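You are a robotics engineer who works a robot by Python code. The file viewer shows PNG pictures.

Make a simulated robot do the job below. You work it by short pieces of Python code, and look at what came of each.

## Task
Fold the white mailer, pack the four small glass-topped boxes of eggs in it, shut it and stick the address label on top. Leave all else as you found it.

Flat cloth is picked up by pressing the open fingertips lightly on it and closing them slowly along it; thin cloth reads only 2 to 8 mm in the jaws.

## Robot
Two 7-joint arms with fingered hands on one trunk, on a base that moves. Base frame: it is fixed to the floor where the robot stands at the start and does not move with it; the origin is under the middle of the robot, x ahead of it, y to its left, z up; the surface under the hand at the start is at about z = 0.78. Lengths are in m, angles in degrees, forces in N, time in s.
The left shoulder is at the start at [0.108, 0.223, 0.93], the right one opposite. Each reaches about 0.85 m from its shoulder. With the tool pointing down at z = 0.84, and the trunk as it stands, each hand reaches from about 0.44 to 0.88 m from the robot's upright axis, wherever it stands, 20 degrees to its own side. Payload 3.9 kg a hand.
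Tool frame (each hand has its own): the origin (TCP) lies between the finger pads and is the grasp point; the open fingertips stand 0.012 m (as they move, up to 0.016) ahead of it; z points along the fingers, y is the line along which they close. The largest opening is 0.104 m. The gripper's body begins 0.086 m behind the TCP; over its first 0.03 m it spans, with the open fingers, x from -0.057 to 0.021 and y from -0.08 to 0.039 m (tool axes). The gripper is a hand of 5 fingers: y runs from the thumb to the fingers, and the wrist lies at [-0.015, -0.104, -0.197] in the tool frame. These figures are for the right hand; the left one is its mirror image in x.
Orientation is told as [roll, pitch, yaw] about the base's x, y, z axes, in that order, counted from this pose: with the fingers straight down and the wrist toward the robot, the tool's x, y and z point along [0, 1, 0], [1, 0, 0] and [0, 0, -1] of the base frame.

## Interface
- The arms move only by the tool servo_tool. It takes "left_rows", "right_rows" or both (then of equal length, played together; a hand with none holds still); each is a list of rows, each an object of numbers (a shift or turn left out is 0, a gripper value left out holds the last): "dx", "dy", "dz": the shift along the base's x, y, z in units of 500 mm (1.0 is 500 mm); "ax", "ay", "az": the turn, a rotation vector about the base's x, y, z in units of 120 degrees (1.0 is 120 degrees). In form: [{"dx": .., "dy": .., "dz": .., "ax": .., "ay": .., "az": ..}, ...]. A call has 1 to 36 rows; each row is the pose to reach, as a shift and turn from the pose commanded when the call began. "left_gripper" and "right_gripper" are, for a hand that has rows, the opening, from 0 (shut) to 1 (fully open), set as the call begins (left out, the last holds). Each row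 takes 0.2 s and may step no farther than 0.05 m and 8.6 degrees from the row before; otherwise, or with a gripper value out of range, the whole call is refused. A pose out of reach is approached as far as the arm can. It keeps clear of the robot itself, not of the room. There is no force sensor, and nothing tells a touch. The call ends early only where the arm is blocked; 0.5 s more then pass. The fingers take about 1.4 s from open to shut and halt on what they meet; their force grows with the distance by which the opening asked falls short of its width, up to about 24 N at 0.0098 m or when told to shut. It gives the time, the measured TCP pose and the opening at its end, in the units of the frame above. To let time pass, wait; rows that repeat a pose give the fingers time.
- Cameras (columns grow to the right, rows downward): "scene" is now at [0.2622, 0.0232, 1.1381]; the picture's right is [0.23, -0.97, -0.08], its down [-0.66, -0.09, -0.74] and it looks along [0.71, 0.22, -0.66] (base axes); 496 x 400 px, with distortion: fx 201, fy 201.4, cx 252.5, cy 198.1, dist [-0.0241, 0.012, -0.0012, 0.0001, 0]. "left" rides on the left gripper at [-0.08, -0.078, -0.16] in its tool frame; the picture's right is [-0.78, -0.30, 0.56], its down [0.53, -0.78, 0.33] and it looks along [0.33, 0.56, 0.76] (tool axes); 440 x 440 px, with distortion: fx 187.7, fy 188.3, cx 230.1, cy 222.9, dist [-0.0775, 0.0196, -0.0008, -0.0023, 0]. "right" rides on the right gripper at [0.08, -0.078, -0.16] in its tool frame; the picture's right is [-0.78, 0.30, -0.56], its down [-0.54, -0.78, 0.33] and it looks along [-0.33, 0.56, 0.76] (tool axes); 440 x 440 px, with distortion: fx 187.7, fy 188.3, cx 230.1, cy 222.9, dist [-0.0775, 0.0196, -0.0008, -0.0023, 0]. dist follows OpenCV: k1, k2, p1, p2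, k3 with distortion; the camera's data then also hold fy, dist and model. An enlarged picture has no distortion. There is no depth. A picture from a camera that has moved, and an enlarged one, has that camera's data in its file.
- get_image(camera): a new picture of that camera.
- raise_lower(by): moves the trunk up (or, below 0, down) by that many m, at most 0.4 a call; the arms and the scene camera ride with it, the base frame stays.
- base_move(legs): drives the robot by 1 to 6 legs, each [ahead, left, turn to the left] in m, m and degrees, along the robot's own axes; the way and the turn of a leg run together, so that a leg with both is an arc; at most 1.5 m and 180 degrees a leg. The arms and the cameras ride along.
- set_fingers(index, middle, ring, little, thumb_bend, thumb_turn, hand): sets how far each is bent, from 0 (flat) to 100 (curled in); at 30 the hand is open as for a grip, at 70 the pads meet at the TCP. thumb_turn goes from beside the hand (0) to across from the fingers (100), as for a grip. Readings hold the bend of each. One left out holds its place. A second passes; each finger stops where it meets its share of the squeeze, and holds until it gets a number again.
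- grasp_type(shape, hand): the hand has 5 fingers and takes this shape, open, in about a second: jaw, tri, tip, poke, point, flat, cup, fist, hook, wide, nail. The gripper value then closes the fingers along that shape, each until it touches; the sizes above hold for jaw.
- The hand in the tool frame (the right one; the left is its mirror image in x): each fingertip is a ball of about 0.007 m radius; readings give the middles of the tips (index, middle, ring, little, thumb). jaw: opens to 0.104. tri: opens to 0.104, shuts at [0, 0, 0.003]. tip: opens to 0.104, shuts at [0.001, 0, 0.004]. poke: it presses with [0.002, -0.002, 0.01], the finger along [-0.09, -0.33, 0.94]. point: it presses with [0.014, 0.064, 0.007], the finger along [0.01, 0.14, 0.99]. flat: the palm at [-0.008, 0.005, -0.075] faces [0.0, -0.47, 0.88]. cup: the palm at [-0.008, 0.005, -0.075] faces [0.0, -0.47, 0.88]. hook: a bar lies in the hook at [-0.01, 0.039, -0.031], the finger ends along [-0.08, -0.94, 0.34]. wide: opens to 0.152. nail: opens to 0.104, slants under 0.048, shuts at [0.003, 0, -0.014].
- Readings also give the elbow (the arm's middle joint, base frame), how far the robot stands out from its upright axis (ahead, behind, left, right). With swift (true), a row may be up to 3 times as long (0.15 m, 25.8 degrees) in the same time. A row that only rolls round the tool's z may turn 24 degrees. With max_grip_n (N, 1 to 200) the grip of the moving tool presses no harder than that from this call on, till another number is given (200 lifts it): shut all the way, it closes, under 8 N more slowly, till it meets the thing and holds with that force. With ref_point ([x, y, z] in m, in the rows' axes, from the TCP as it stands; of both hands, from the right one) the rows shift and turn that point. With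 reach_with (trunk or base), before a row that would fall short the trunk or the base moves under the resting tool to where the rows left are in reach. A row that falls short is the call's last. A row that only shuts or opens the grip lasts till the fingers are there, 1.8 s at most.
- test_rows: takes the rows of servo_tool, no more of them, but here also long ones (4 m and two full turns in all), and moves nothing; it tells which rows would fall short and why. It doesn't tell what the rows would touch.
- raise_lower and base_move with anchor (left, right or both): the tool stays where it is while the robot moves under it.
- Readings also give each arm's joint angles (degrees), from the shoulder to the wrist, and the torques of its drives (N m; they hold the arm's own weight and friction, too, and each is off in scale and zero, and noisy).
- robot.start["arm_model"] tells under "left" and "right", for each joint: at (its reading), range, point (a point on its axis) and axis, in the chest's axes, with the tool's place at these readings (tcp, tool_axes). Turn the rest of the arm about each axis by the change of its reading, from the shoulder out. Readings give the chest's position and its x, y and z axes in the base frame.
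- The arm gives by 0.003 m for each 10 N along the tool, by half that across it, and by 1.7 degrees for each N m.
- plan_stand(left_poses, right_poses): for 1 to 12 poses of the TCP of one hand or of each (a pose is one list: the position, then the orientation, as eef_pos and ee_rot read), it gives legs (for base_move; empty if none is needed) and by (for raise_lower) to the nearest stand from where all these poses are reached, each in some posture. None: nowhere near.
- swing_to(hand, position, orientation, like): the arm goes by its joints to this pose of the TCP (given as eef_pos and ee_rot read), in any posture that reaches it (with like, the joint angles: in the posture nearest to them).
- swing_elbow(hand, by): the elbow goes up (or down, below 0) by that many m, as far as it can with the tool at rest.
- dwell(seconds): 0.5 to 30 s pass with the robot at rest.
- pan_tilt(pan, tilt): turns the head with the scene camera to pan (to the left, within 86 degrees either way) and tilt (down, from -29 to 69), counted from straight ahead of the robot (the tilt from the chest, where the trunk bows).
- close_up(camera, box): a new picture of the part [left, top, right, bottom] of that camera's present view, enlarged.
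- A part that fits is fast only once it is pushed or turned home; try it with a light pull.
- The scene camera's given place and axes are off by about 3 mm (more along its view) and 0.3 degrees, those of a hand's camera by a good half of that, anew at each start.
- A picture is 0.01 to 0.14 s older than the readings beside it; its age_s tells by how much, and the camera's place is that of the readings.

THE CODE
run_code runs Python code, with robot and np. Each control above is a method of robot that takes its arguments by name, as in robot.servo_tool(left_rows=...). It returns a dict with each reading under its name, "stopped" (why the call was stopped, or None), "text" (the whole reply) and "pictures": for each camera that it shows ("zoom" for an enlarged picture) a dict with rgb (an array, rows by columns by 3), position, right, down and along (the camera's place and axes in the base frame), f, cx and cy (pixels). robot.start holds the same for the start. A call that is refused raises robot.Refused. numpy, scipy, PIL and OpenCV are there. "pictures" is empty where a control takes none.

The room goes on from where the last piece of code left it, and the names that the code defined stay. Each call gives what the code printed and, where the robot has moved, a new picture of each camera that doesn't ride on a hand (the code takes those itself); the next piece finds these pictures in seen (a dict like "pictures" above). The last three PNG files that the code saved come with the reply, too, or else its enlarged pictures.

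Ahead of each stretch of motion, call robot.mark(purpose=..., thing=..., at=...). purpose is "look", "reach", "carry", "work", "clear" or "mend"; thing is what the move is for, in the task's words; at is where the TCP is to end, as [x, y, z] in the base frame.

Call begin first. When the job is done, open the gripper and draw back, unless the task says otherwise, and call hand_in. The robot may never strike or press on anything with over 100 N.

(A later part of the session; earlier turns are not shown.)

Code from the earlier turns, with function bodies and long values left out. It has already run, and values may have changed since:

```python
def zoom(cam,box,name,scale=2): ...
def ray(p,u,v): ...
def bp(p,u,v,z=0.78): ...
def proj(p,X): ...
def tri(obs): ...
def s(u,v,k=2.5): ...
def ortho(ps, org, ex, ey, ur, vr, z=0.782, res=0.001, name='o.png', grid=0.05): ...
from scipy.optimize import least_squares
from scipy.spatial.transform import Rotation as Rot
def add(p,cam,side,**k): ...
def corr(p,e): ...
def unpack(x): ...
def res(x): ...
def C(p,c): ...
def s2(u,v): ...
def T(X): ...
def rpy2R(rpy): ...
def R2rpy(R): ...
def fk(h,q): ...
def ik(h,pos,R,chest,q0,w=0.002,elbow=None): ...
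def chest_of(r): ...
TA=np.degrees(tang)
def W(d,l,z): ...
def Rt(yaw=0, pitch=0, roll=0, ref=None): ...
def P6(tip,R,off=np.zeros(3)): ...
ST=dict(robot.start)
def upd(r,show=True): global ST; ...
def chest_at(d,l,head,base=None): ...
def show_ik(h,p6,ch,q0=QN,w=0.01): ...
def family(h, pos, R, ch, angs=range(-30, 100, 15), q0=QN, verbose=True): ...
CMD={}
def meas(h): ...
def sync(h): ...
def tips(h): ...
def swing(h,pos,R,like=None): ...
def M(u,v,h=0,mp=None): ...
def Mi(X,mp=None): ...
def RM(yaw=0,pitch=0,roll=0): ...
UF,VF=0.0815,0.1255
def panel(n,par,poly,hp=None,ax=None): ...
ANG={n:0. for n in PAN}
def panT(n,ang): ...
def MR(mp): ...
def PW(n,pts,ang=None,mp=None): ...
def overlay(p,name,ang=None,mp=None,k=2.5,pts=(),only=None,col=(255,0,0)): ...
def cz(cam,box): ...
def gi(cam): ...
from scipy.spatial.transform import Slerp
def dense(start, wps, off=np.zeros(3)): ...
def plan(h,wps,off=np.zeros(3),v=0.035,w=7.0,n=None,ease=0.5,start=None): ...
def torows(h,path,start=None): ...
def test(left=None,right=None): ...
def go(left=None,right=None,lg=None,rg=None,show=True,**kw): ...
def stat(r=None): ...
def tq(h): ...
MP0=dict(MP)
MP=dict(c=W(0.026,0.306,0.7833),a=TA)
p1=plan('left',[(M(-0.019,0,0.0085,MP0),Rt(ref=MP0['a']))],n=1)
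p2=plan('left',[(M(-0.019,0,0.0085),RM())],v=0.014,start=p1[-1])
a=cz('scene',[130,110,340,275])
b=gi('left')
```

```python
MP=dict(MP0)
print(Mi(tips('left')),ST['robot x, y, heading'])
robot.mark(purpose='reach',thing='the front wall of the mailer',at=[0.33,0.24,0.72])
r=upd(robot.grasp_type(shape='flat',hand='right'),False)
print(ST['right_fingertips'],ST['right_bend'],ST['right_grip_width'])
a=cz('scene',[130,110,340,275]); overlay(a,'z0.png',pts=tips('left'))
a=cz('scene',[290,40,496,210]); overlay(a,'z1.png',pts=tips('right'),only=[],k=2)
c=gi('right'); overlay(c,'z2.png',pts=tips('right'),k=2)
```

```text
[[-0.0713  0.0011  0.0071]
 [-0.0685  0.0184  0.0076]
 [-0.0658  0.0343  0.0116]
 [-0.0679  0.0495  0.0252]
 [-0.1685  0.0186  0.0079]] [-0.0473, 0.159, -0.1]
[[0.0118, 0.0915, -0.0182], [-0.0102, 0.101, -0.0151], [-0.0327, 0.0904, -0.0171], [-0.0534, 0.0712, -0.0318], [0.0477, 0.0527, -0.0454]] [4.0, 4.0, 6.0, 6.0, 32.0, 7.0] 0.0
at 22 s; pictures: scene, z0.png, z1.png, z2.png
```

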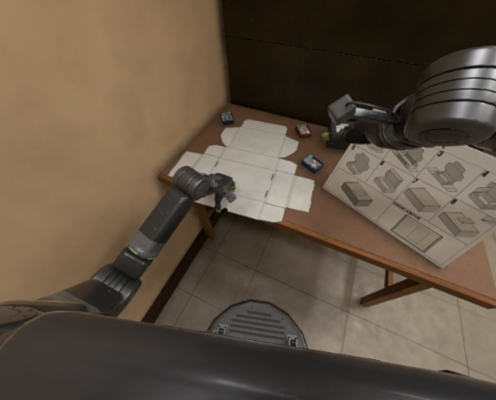

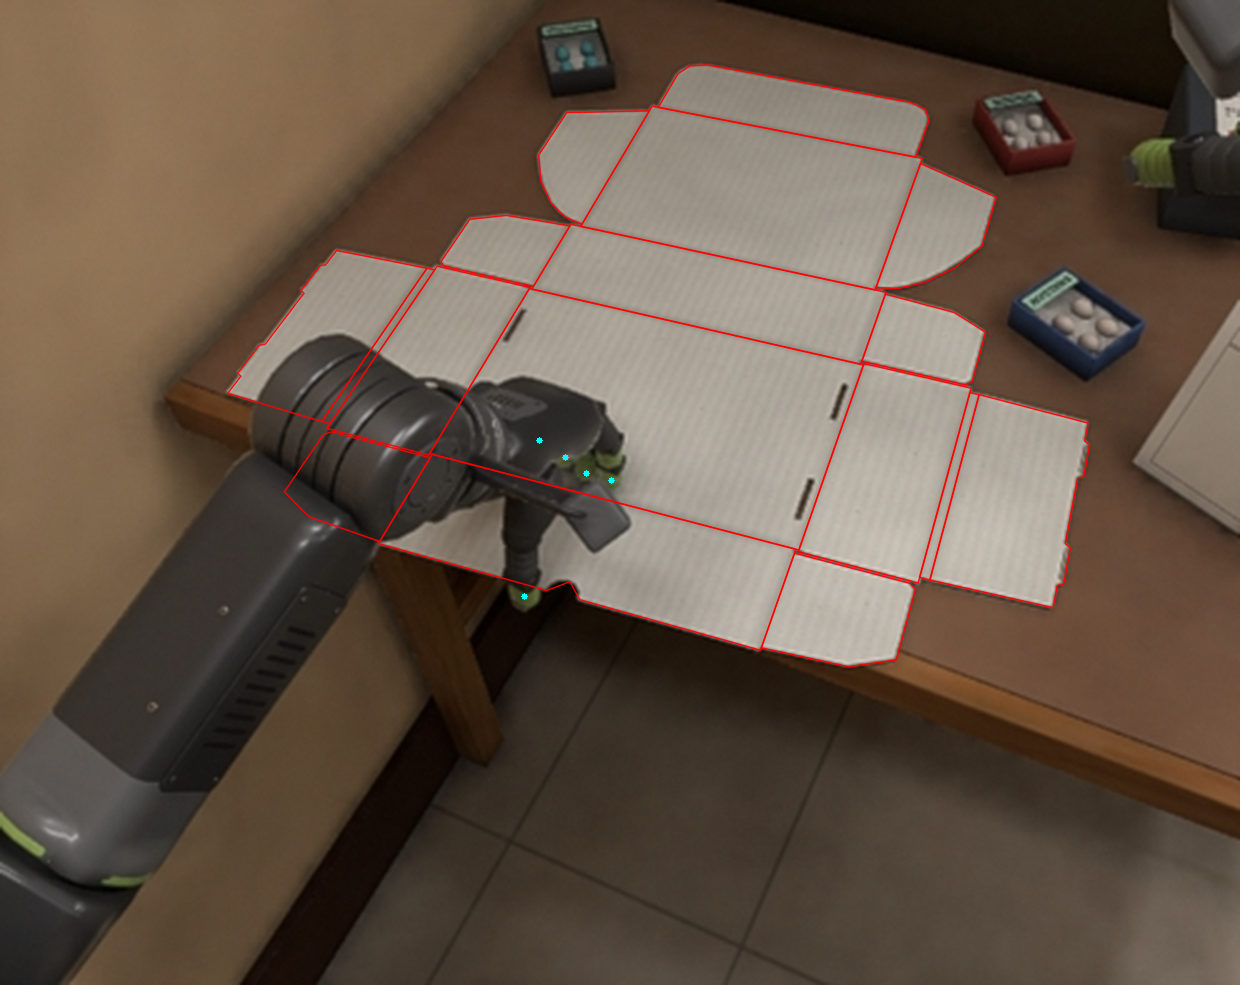

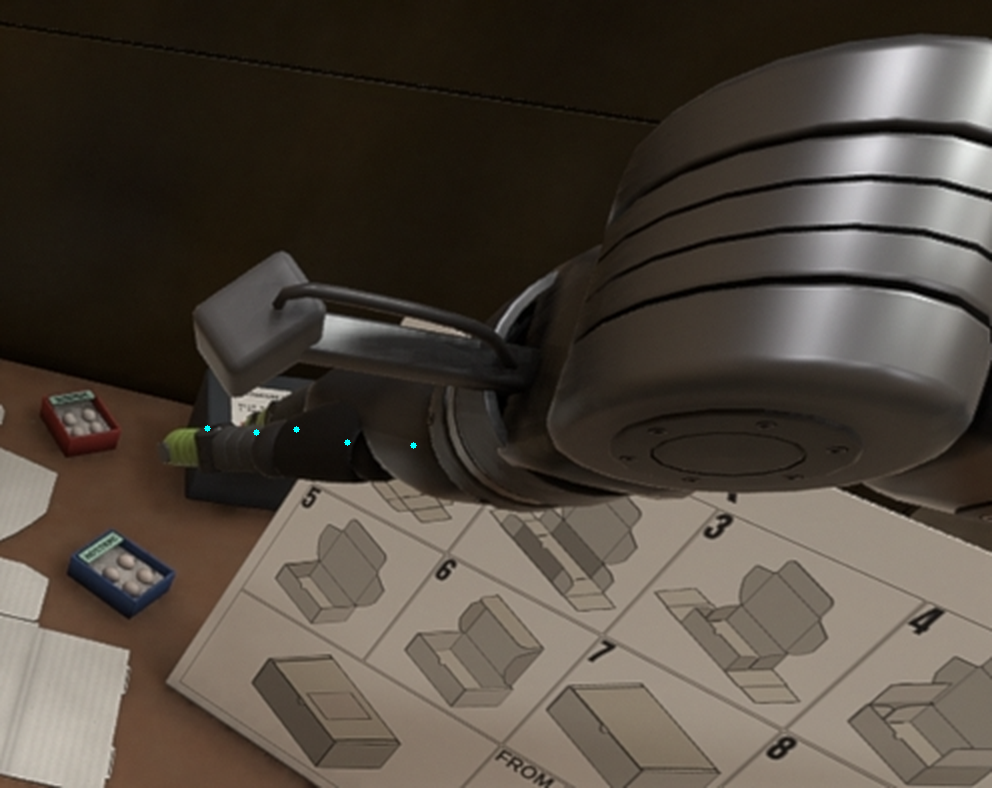

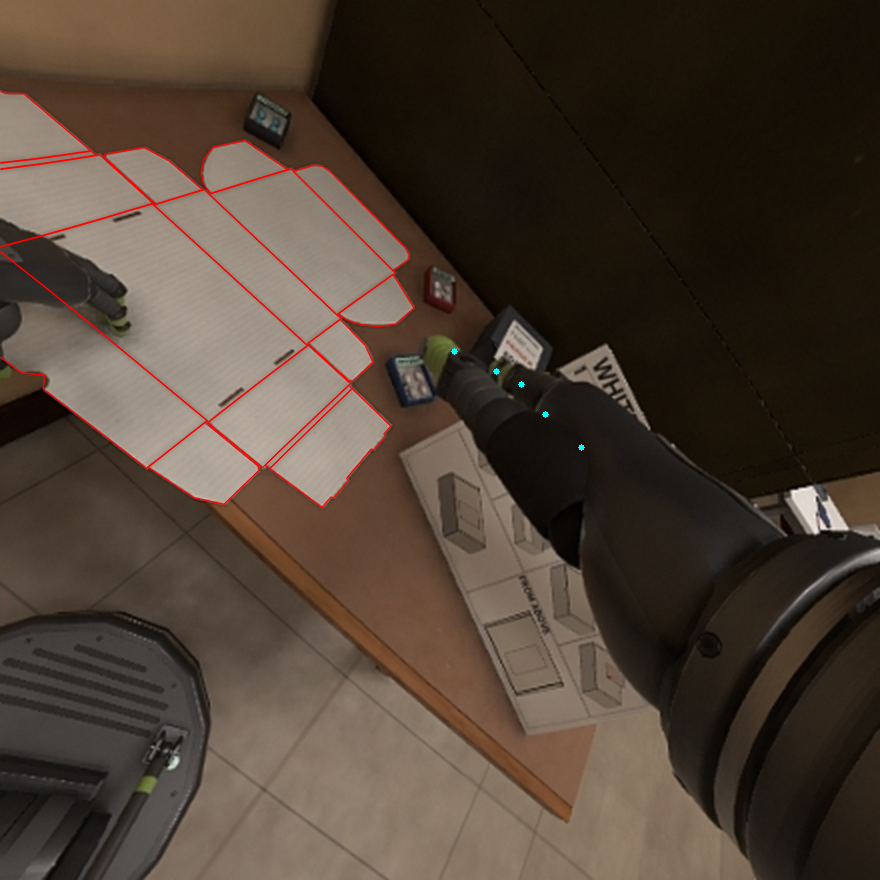

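```python
r=robot.get_image(camera='scene'); print([k for k in r if k not in('text',)])
TM=np.array([-0.0102,0.101,-0.0151])
Rf=RM(28,-20)
pre=M(-0.215,-0.05,0.05)
ch=chest_of(ST)
for tip in (pre,M(-0.141,-0.035,-0.016),M(-0.06,-0.035,0.056)):
    print(T(tip),T(tip-Rf@TM)); family('right',tip-Rf@TM,Rf,ch,range(15,61,15))
    print(robot.plan_stand(right_poses=[[float(x) for x in P6(tip,Rf,TM)]])['text'])
print(Mi(M(-0.141,-0.035,-0.016)+(np.array(ST['right_fingertips'])-TM)@Rf.T),T(M(-0.141,-0.035,-0.016)+(np.array(ST['right_fingertips'])-TM)@Rf.T))
```

```text
['stopped', 'taken', 'pictures']
[-0.0826  0.3775  0.8333] [-0.1625  0.4196  0.7845]
  15 [ 11.   8. -76. 114. -37. -78.  59.] err 0.000 0.0 elbow [-0.26  0.82  0.86] D 0.38
  30 [ 24.  10. -87. 114. -31. -86.  70.] err 0.000 0.0 elbow [-0.2   0.81  0.88] D 0.38
  45 [ 36.   9. -98. 114. -24. -92.  81.] err 0.000 0.0 elbow [-0.14  0.79  0.91] D 0.38
  60 [  48.    6. -108.  114.  -16.  -96.   93.] err 0.000 0.0 elbow [-0.1   0.76  0.95] D 0.38
legs: []
by: 0.0
[-0.0107  0.3545  0.7673] [-0.0906  0.3966  0.7185]
  15 [ 11.   5. -65.  96. -35. -60.  59.] err 0.000 0.0 elbow [-0.26  0.8   0.86] D 0.45
  30 [ 21.   9. -77.  96. -31. -66.  70.] err 0.000 0.0 elbow [-0.21  0.81  0.87] D 0.45
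  45 [ 32.  10. -89.  96. -25. -71.  81.] err 0.000 0.0 elbow [-0.16  0.8   0.9 ] D 0.45
  60 [  43.    9. -101.   96.  -19.  -76.   92.] err 0.000 0.0 elbow [-0.11  0.78  0.93] D 0.45
legs: []
by: 0.0
[0.0698 0.3456 0.8393] [-0.0101  0.3877  0.7905]
  15 [ 17.   1. -52.  99. -22. -62.  41.] err 0.000 0.0 elbow [-0.24  0.77  0.87] D 0.44
  30 [ 26.   7. -63.  99. -18. -66.  53.] err 0.000 0.0 elbow [-0.18  0.79  0.89] D 0.44
  45 [ 37.  11. -75.  99. -14. -69.  65.] err 0.000 0.0 elbow [-0.13  0.8   0.92] D 0.44
  60 [ 48.  12. -87.  99.  -9. -72.  78.] err 0.000 0.0 elbow [-0.09  0.79  0.95] D 0.44
legs: []
by: 0.0
[[-0.1601 -0.0203 -0.0163]
 [-0.141  -0.035  -0.016 ]
 [-0.1398 -0.0599 -0.0177]
 [-0.1505 -0.089  -0.0105]
 [-0.2174 -0.0101 -0.004 ]] [[-0.0313  0.3419  0.7669]
 [-0.0107  0.3545  0.7673]
 [-0.0068  0.379   0.7655]
 [-0.0142  0.4091  0.7728]
 [-0.0894  0.338   0.7792]]
at 22 s; pictures: scene
```

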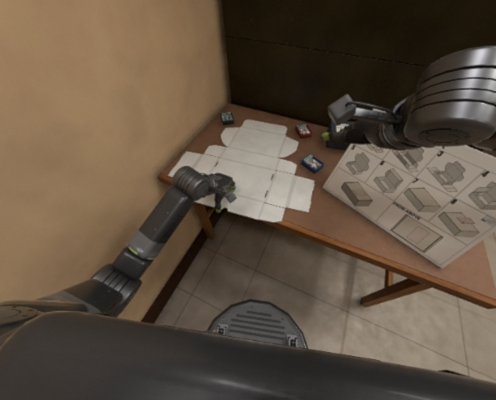

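```python
robot.mark(purpose='reach',thing='the floor of the mailer',at=[float(x) for x in M(0.028,0.05,0.01)])
p0=CMD['left'][0]
r=go(left=plan('left',[(p0+[0,0,0.02],CMD['left'][1]),(M(0.028,0.05,0.03),RM())],v=0.03)+plan('left',[(M(0.028,0.05,0.0095),RM())],v=0.01,start=(M(0.028,0.05,0.03),RM())),lg=0.6)
print(tq('left')); print(Mi(tips('left')))
Rf=RM(22,-20)
robot.mark(purpose='reach',thing='the front wall of the mailer',at=[float(x) for x in M(-0.146,-0.025,-0.016)-Rf@TM])
swing('right',M(-0.215,-0.07,0.06)-Rf@TM,Rf,like=[20,10,-83,114,-33,-84,66])
print(ST['right_fingertips'])
```

```text
left T [0.147  0.2509 0.7953] err mm [-0.8  0.8  2.5] deg [-0.  -0.2  0.3] w 0.061 elb [-0.26  0.26  0.95] q [ 42  13 -24  68  21 -65   7]
right T [0.0269 0.6307 1.0706] err mm [-1.3  1.2 -1.5] deg [0. 0. 0.] w 0.0 elb [-0.05  0.98  1.24] q [108  50 -89 130  70 -88  80]
t 24.8 
[14.05  0.07  1.63  4.26  0.    0.32  0.03]
[[ 0.0647  0.0447  0.0078]
 [ 0.0648  0.0619  0.0078]
 [ 0.0661  0.0772  0.0122]
 [ 0.061   0.0923  0.0221]
 [-0.0119  0.0504  0.0087]]
left T [0.1467 0.2506 0.7954] rot [0.0, -0.3, -10.4] w 0.0613 elbowT [-0.259  0.256  0.948] q [42.4, 12.9, -23.9, 68.2, 20.8, -65.1, 7.2]
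right T [-0.1634  0.431   0.7927] rot [-0.3, -20.0, 11.7] w 0.0 elbowT [-0.245  0.81   0.86 ] q [15.3, 7.4, -81.3, 115.4, -38.9, -88.4, 65.2]
t 28.9 stopped None
[[0.0117, 0.0927, -0.0203], [-0.0109, 0.1057, -0.019], [-0.0331, 0.0984, -0.0232], [-0.0544, 0.073, -0.0328], [0.041, 0.0563, -0.0469]]
at 29 s; pictures: scene
```

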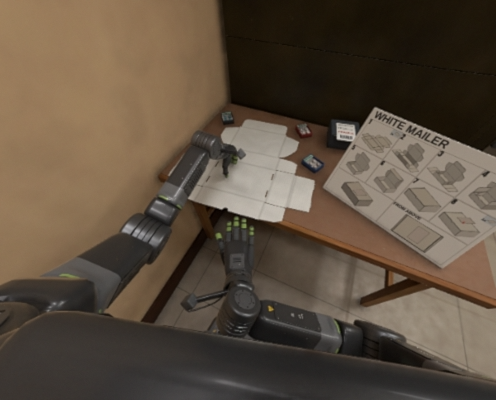

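```python
TM=np.array(ST['right_fingertips'][1])
def fw(phi,r,v): return M(-UF-r*np.cos(np.radians(phi)),v,r*np.sin(np.radians(phi)))
pa=plan('right',[(M(-0.182,-0.035,-0.008),Rf),(M(-0.168,-0.028,-0.018),Rf),(M(-0.147,-0.025,-0.017),Rf)],TM,v=0.025)
pb=plan('right',[(fw(a,r_,-0.025),Rf) for a,r_ in[(-5,0.064),(8,0.062),(22,0.06),(37,0.059)]],TM,v=0.013,start=pa[-1])
test(right=pa+pb)
robot.mark(purpose='work',thing='the front wall of the mailer',at=[float(x) for x in pb[-1][0]])
r=go(right=pa+pb)
print(Mi(tips('right')),tq('left'),tq('right'))
ANG['front']=46
a=cz('scene',[150,125,330,265]); overlay(a,'z0.png',pts=tips('right'))
b=gi('left'); overlay(b,'z1.png',pts=tips('right'),k=2)
c=gi('right'); overlay(c,'z2.png',pts=tips('right'),k=2)
```

```text
every row is in reach
right fingertips at the last pose, as now bent (base frame): [[0.399, 0.303, 0.815], [0.417, 0.284, 0.819], [0.412, 0.26, 0.821], [0.391, 0.234, 0.821], [0.352, 0.324, 0.828]]
left T [0.1496 0.2504 0.7994] err mm [1.9 0.6 6.6] deg [-0.   0.4  0.3] w 0.0615 elb [-0.26  0.26  0.95] q [ 43  13 -24  68  21 -66   7]
right T [-0.0867  0.3781  0.7616] err mm [-0.4 -0.4 -3.2] deg [ 0.   0.4 -0.3] w 0.0 elb [-0.21  0.77  0.87] q [ 22   3 -74  98 -31 -76  67]
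t 32.0 
[[-0.1486 -0.0096  0.0286]
 [-0.1296 -0.0262  0.0311]
 [-0.1297 -0.0502  0.0323]
 [-0.1453 -0.0794  0.0336]
 [-0.1996  0.0016  0.0415]] [10.81  0.78  0.92  2.31 -0.21 -0.39 -0.18] [12.3  -6.95  4.08  7.6  -2.23  0.8  -0.04]
at 32 s; pictures: scene, z0.png, z1.png, z2.png
```

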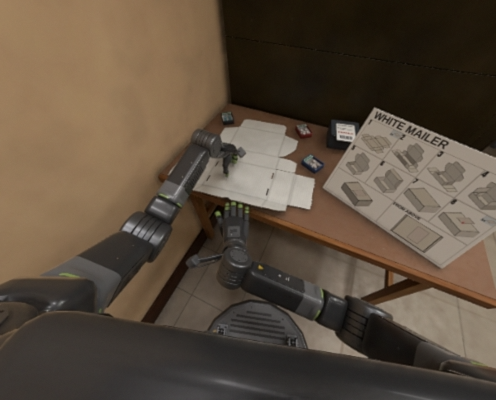

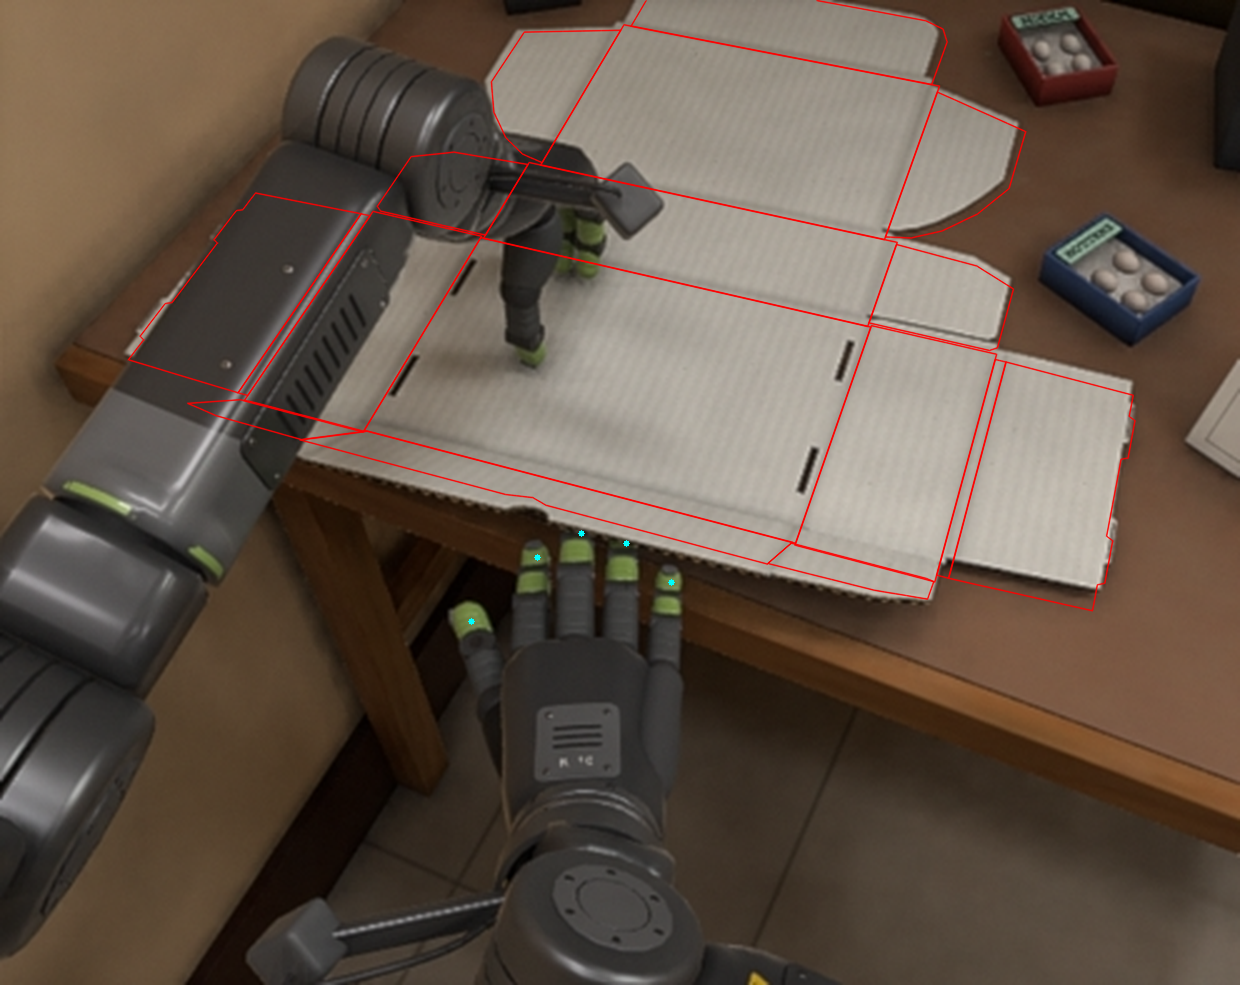

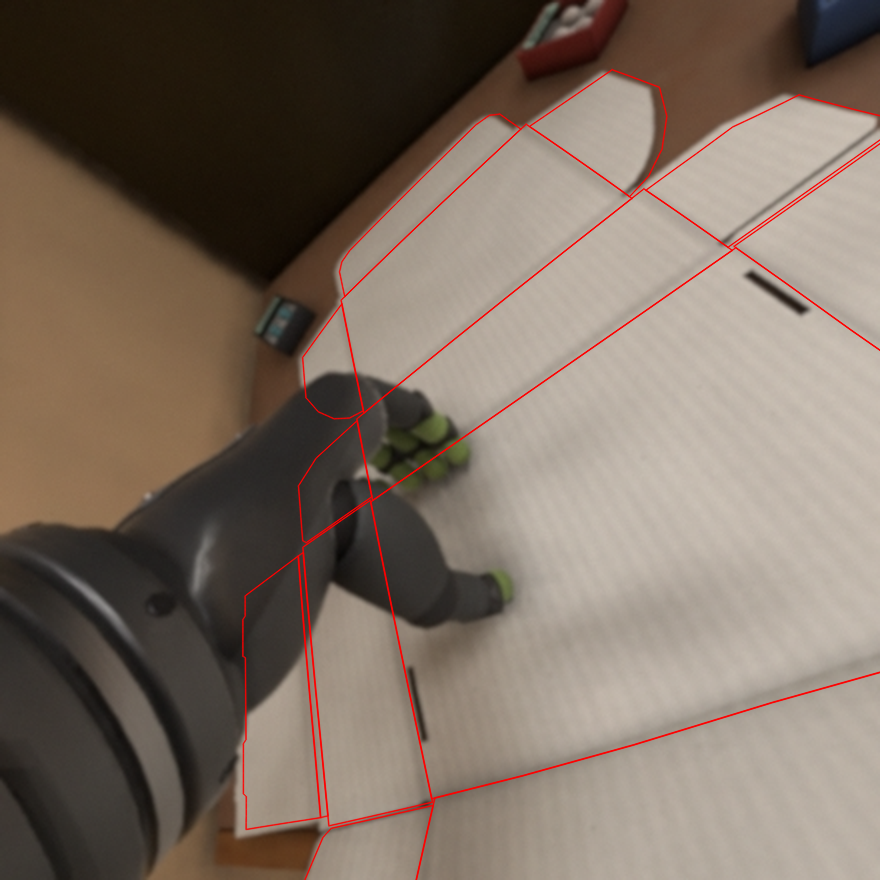

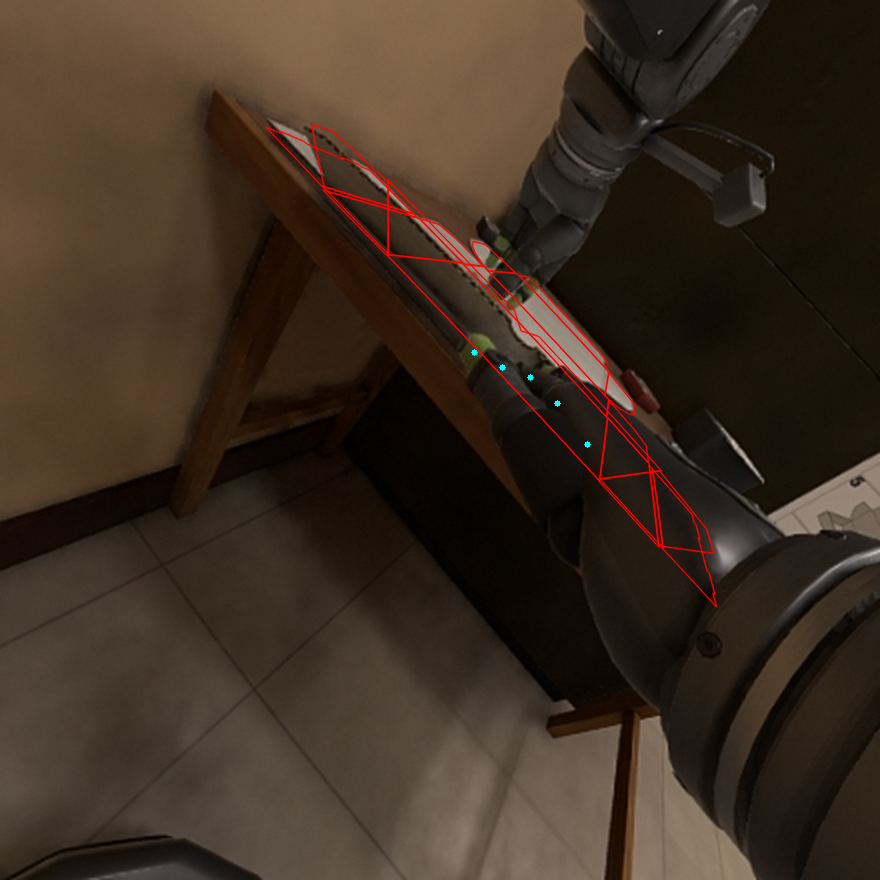

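```python
pl=plan('left',[(M(0.028,0.05,0.0045),RM(0,-0.5))],n=2)
pb=plan('right',[(fw(a,r_,v_),RM(24,-20)) for a,r_,v_ in[(50,0.058,-0.02),(65,0.058,-0.015),(80,0.058,-0.012)]],TM,v=0.01)
r=go(left=pl,right=[CMD['right']]+pb)
print(Mi(tips('right')),Mi(tips('left')),tq('left'),tq('right'))
ANG['front']=89
a=cz('scene',[150,125,330,265]); overlay(a,'z0.png',pts=tips('right'))
b=gi('left'); overlay(b,'z1.png',pts=tips('right'),k=2)
c=gi('right'); overlay(c,'z2.png',pts=tips('right'),k=2)
```

```text
left T [0.1475 0.2495 0.7955] err mm [0.1 2.  7.7] deg [-0.   0.3  0.3] w 0.0558 elb [-0.26  0.26  0.95] q [ 42  13 -24  68  21 -65   7]
right T [-0.0498  0.3633  0.7865] err mm [-0.   0.3  0.1] deg [ 0.1 -0.4 -0.1] w 0.0 elb [-0.19  0.76  0.88] q [ 27   2 -71  97 -25 -74  63]
t 34.1 
[[-0.1129  0.0041  0.0539]
 [-0.0915 -0.0107  0.063 ]
 [-0.0893 -0.0353  0.0671]
 [-0.1068 -0.0662  0.0594]
 [-0.1642  0.0127  0.0668]] [[ 0.0622  0.0464  0.0085]
 [ 0.0637  0.0632  0.0085]
 [ 0.0668  0.0786  0.0123]
 [ 0.0661  0.0942  0.0232]
 [-0.0071  0.0523  0.0088]] [10.71  1.11  1.02  2.37 -0.07  0.07 -0.13] [11.43 -5.19  3.65  6.17 -1.45  0.56  0.13]
at 34 s; pictures: scene, z0.png, z1.png, z2.png
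```

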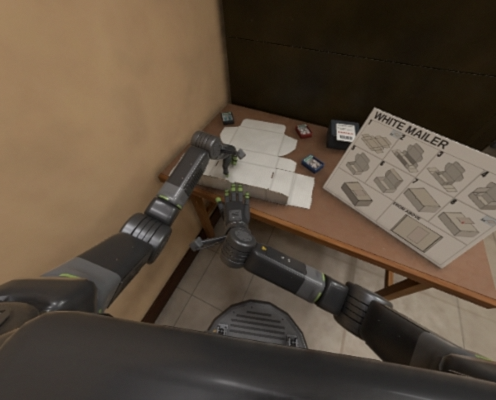

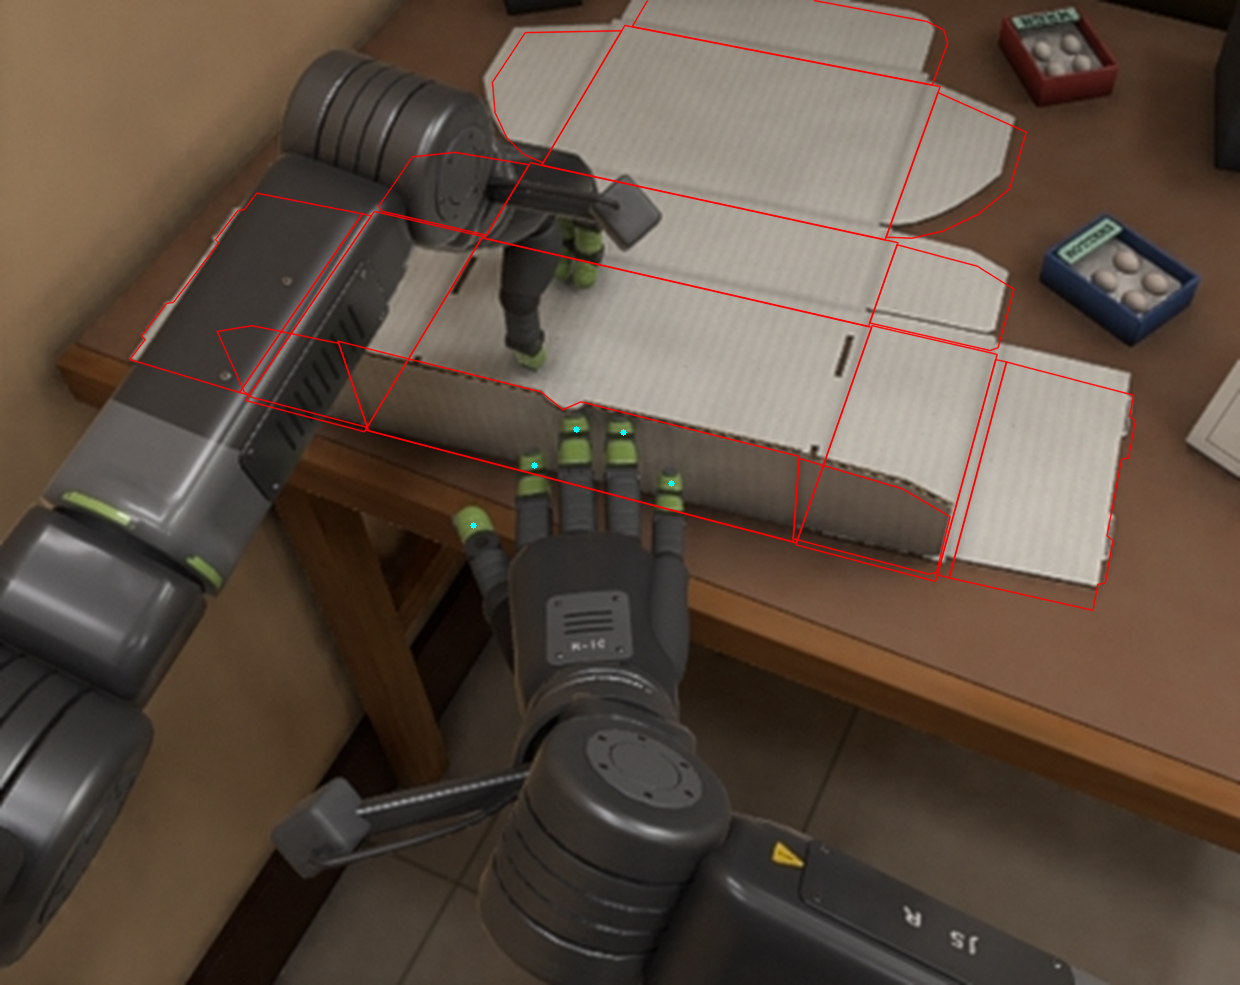

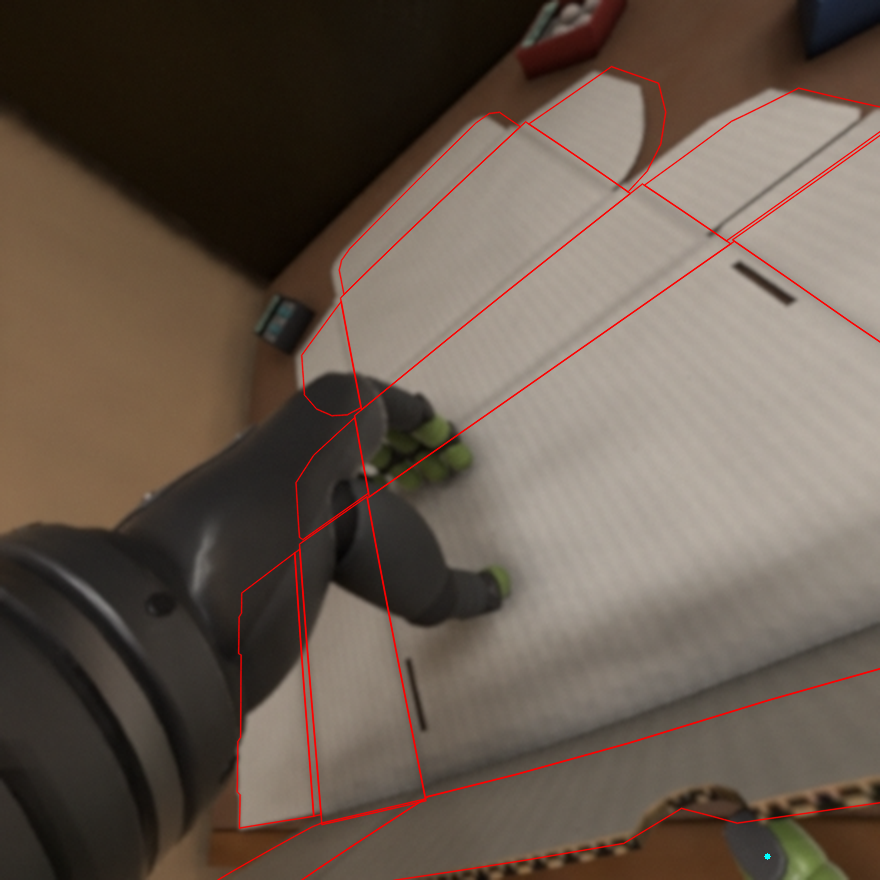

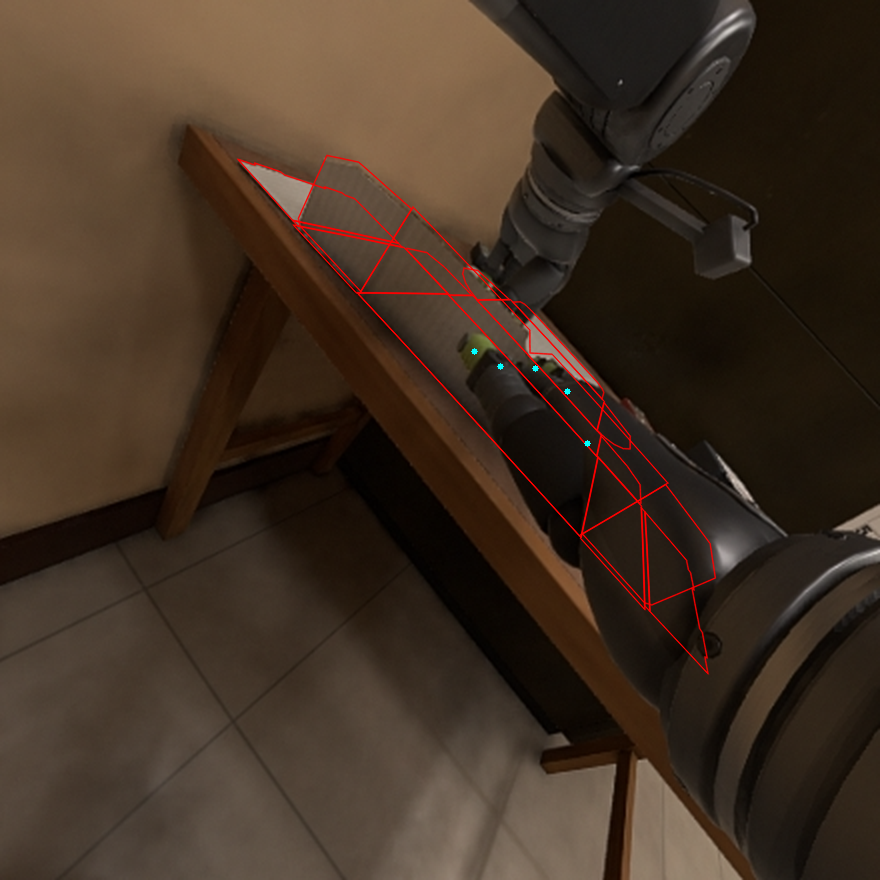

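```python
Rf=RM(24,-20)
pb=plan('right',[(M(-0.08,-0.012,0.052),Rf),(M(-0.066,-0.012,0.046),Rf)],TM,v=0.009)
r=go(right=pb)
print(Mi(tips('right')),tq('right'))
aO=cz('scene',[150,125,330,265]); bO=gi('left')
ANG['front']=112; overlay(aO,'z0.png',pts=tips('right'))
robot.mark(purpose='clear',thing='the front wall of the mailer',at=[float(x) for x in M(-0.125,-0.06,0.045)-Rf@TM])
r=go(right=plan('right',[(M(-0.10,-0.02,0.046),Rf),(M(-0.13,-0.07,0.045),Rf)],TM,v=0.02))
ANG['front']=90
a=cz('scene',[150,125,330,265]); overlay(a,'z1.png',pts=tips('right'))
b=gi('left'); 
c=gi('right'); overlay(c,'z2.png',pts=tips('right'),k=2.5)
```

```text
left T [0.148  0.2485 0.7951] err mm [0.9 2.8 7.3] deg [-0.1  0.   0.4] w 0.0582 elb [-0.26  0.26  0.95] q [ 42  13 -24  68  21 -65   7]
right T [-0.0265  0.3586  0.7791] err mm [-1.5  2.7  3.8] deg [ 0.3 -1.2  0.1] w 0.0 elb [-0.17  0.76  0.89] q [ 29   2 -70  93 -24 -70  64]
t 35.6 
[[-0.0896  0.0054  0.0484]
 [-0.0687 -0.0089  0.0521]
 [-0.0681 -0.0337  0.0541]
 [-0.0832 -0.0649  0.0525]
 [-0.1404  0.0138  0.0599]] [11.28 -3.32  3.9   4.74 -0.66  0.04  0.11]
left T [0.1484 0.2485 0.7951] err mm [1.2 2.7 7.3] deg [-0.1  0.   0.4] w 0.0582 elb [-0.26  0.26  0.95] q [ 42  13 -24  68  21 -65   7]
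right T [-0.0818  0.4251  0.7749] err mm [-0.1  0.4  0.6] deg [ 0.1 -0.2 -0.1] w 0.0 elb [-0.2   0.82  0.88] q [ 22  12 -73 109 -28 -76  65]
t 37.3
at 37 s; pictures: scene, z0.png, z1.png, z2.png
```

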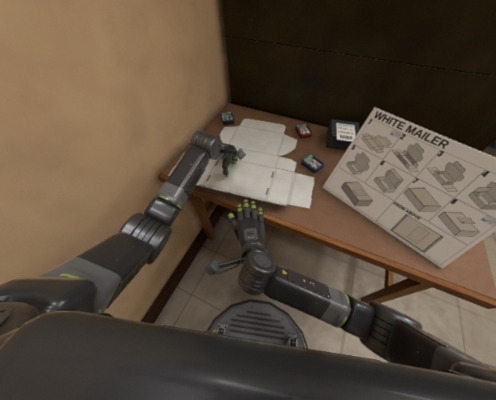

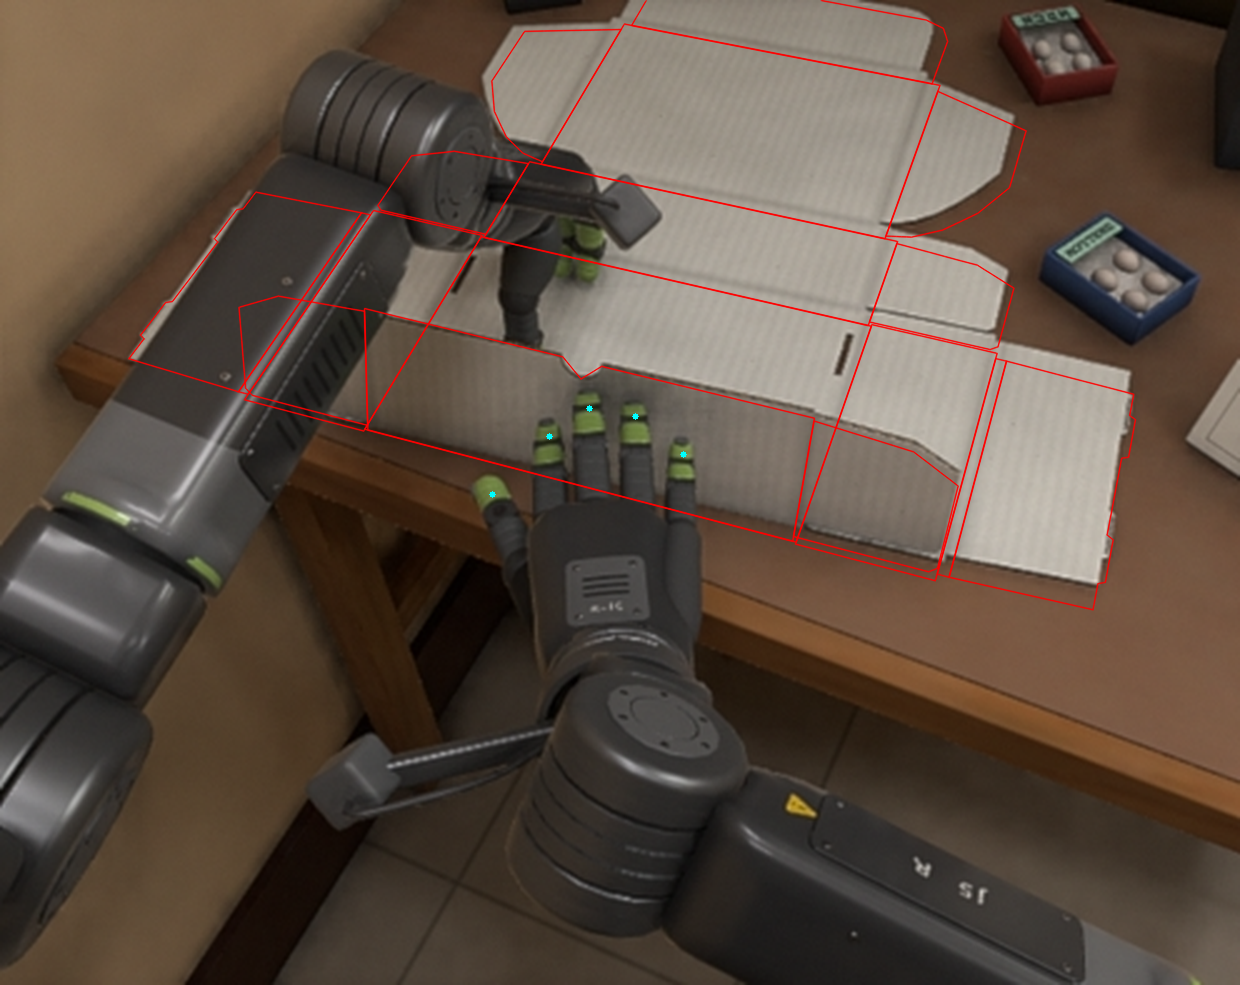

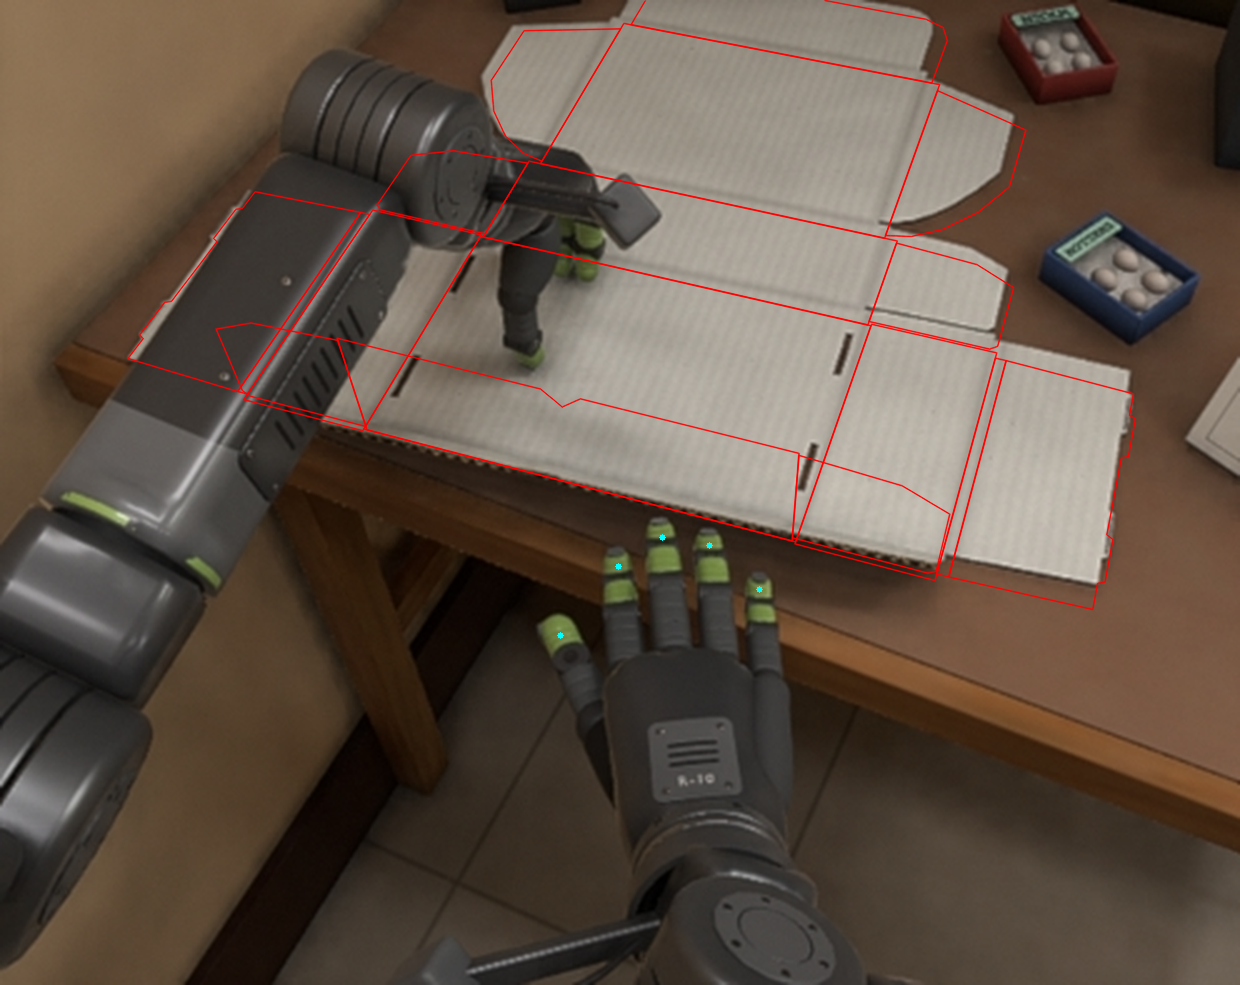

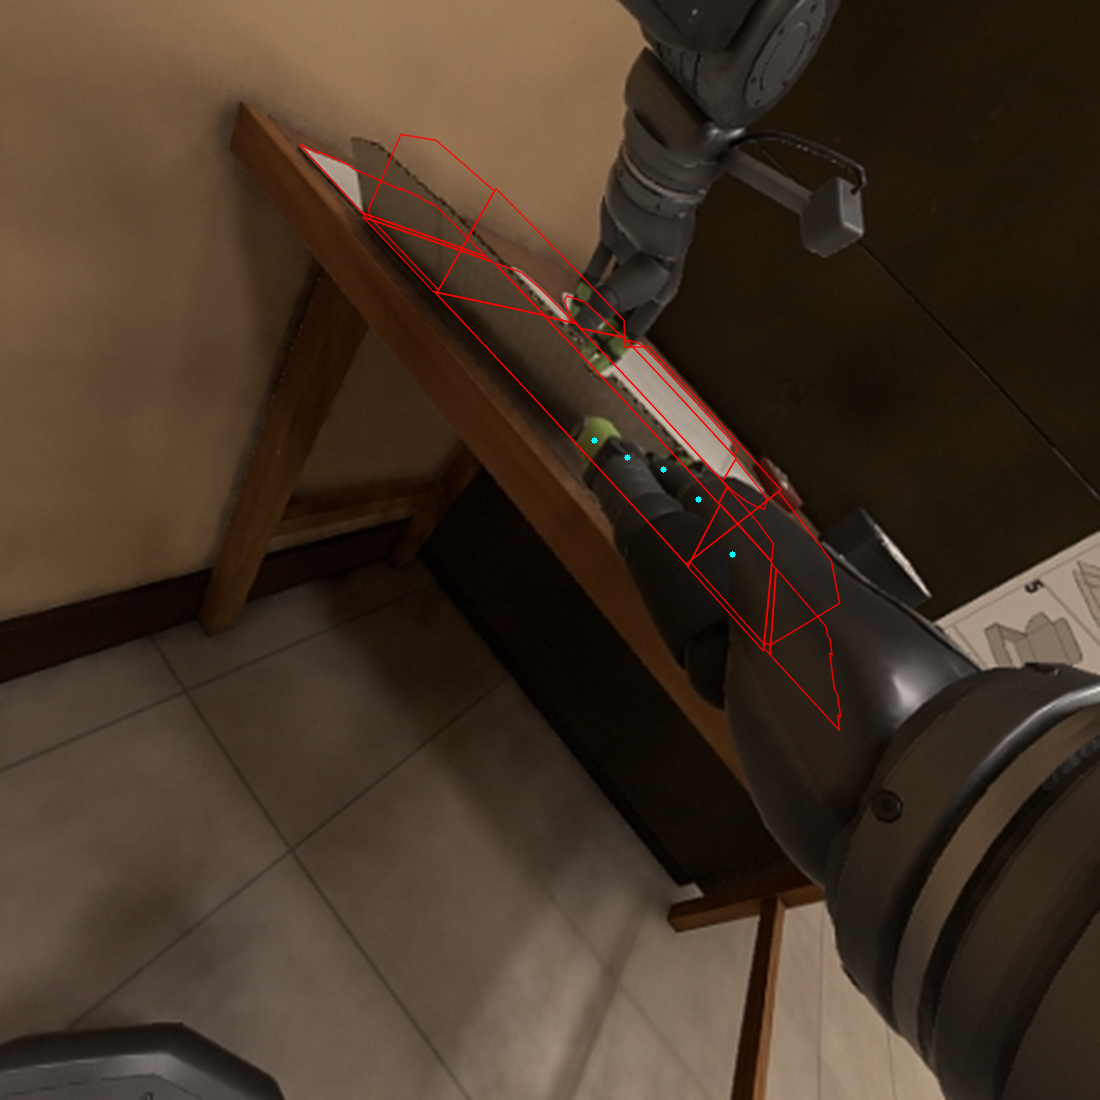

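```python
def fit(obs,free,mp=None,ang=None,k=2.5,verbose=True,prior=None):
    # obs: (picture, panel, (u,v[,w]), (px,py)[,k]); free: names of angles and/or 'x','y','a','z','p','r'
    mp=dict(mp or MP); ang=dict(ang or ANG)
    def get(n): return {'x':mp['c'][0]*1000,'y':mp['c'][1]*1000,'z':mp['c'][2]*1000}.get(n,mp.get(n,0) if n in('a','p','r') else ang.get(n))
    x0=np.array([get(n) for n in free],float)
    def mk(x):
        m=dict(mp); m['c']=mp['c'].copy(); a=dict(ang)
        for n,v in zip(free,x):
            if n in 'xyz' and len(n)==1: m['c']['xyz'.index(n)]=v/1000
            elif n in('a','p','r'): m[n]=v
            else: a[n]=v
        return m,a
    def rs(x):
        m,a=mk(x); o=[]
        for ob in obs:
            kk=ob[4] if len(ob)>4 else k
            o+=list(proj(ob[0],PW(ob[1],ob[2],a,m))[0]-np.array(s(*ob[3],kk)))
        return np.r_[o,(x-x0)*0.003]
    f=least_squares(rs,x0); m,a=mk(f.x)
    if verbose: print({n:round(float(v),1) for n,v in zip(free,f.x)},'res',np.round(f.fun[:2*len(obs)],1),'centreT',T(m['c']),'rel',round(m['a']-TA,1))
    return m,a
overlay(b,'z0.png',only=[],k=2.5)
MP,ANG=fit([(a,'inR',(-.0755,-.2805),(1099,583)),(a,'inR',(.0755,-.2805),(1131,371)),(a,'duR',(.286,-.1806),(1014,117)),(a,'floor',(.0836,-.1242),(867,308)),(a,'inL',(-.0755,.2805),(131,357)),(a,'floor',(-.0598,.1192),(394,394)),
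  (c,'feL',(-.1383,.2),(352,141)),(c,'feL',(-.151,.175),(372,143))],['x','y','a','front'])
overlay(a,'z1.png',pts=tips('right'));overlay(c,'z2.png',pts=tips('right'))
print(Mi(tips('right')),tq('right'))
_=fit([(aO,'front',(-.1561,-.1236,-.003),(812,408)),(aO,'feR',(-.1383,-.2,-.003),(960,470))],['front'])
```

```text
{'x': 556.9, 'y': 284.7, 'a': -9.0, 'front': 47.5} res [-0.3  0.1 -0.   0.1  0.8 -1.   0.5 -0.5 -0.3 -0.3  0.6  0.6 -1.  -1.5  0.5  0.5] centreT [0.1345 0.3019 0.7833] rel 7.8
[[-0.1613 -0.0517  0.0428]
 [-0.1406 -0.0676  0.0457]
 [-0.1409 -0.0914  0.0484]
 [-0.1578 -0.1211  0.0475]
 [-0.2117 -0.0417  0.0551]] [ 8.08 -3.    2.72  6.77 -0.96  0.35  0.01]
{'front': 107.2} res [1.9 0.3 0.8 0.7] centreT [0.1345 0.3019 0.7833] rel 7.8
at 37 s; pictures: z0.png, z1.png, z2.png
```

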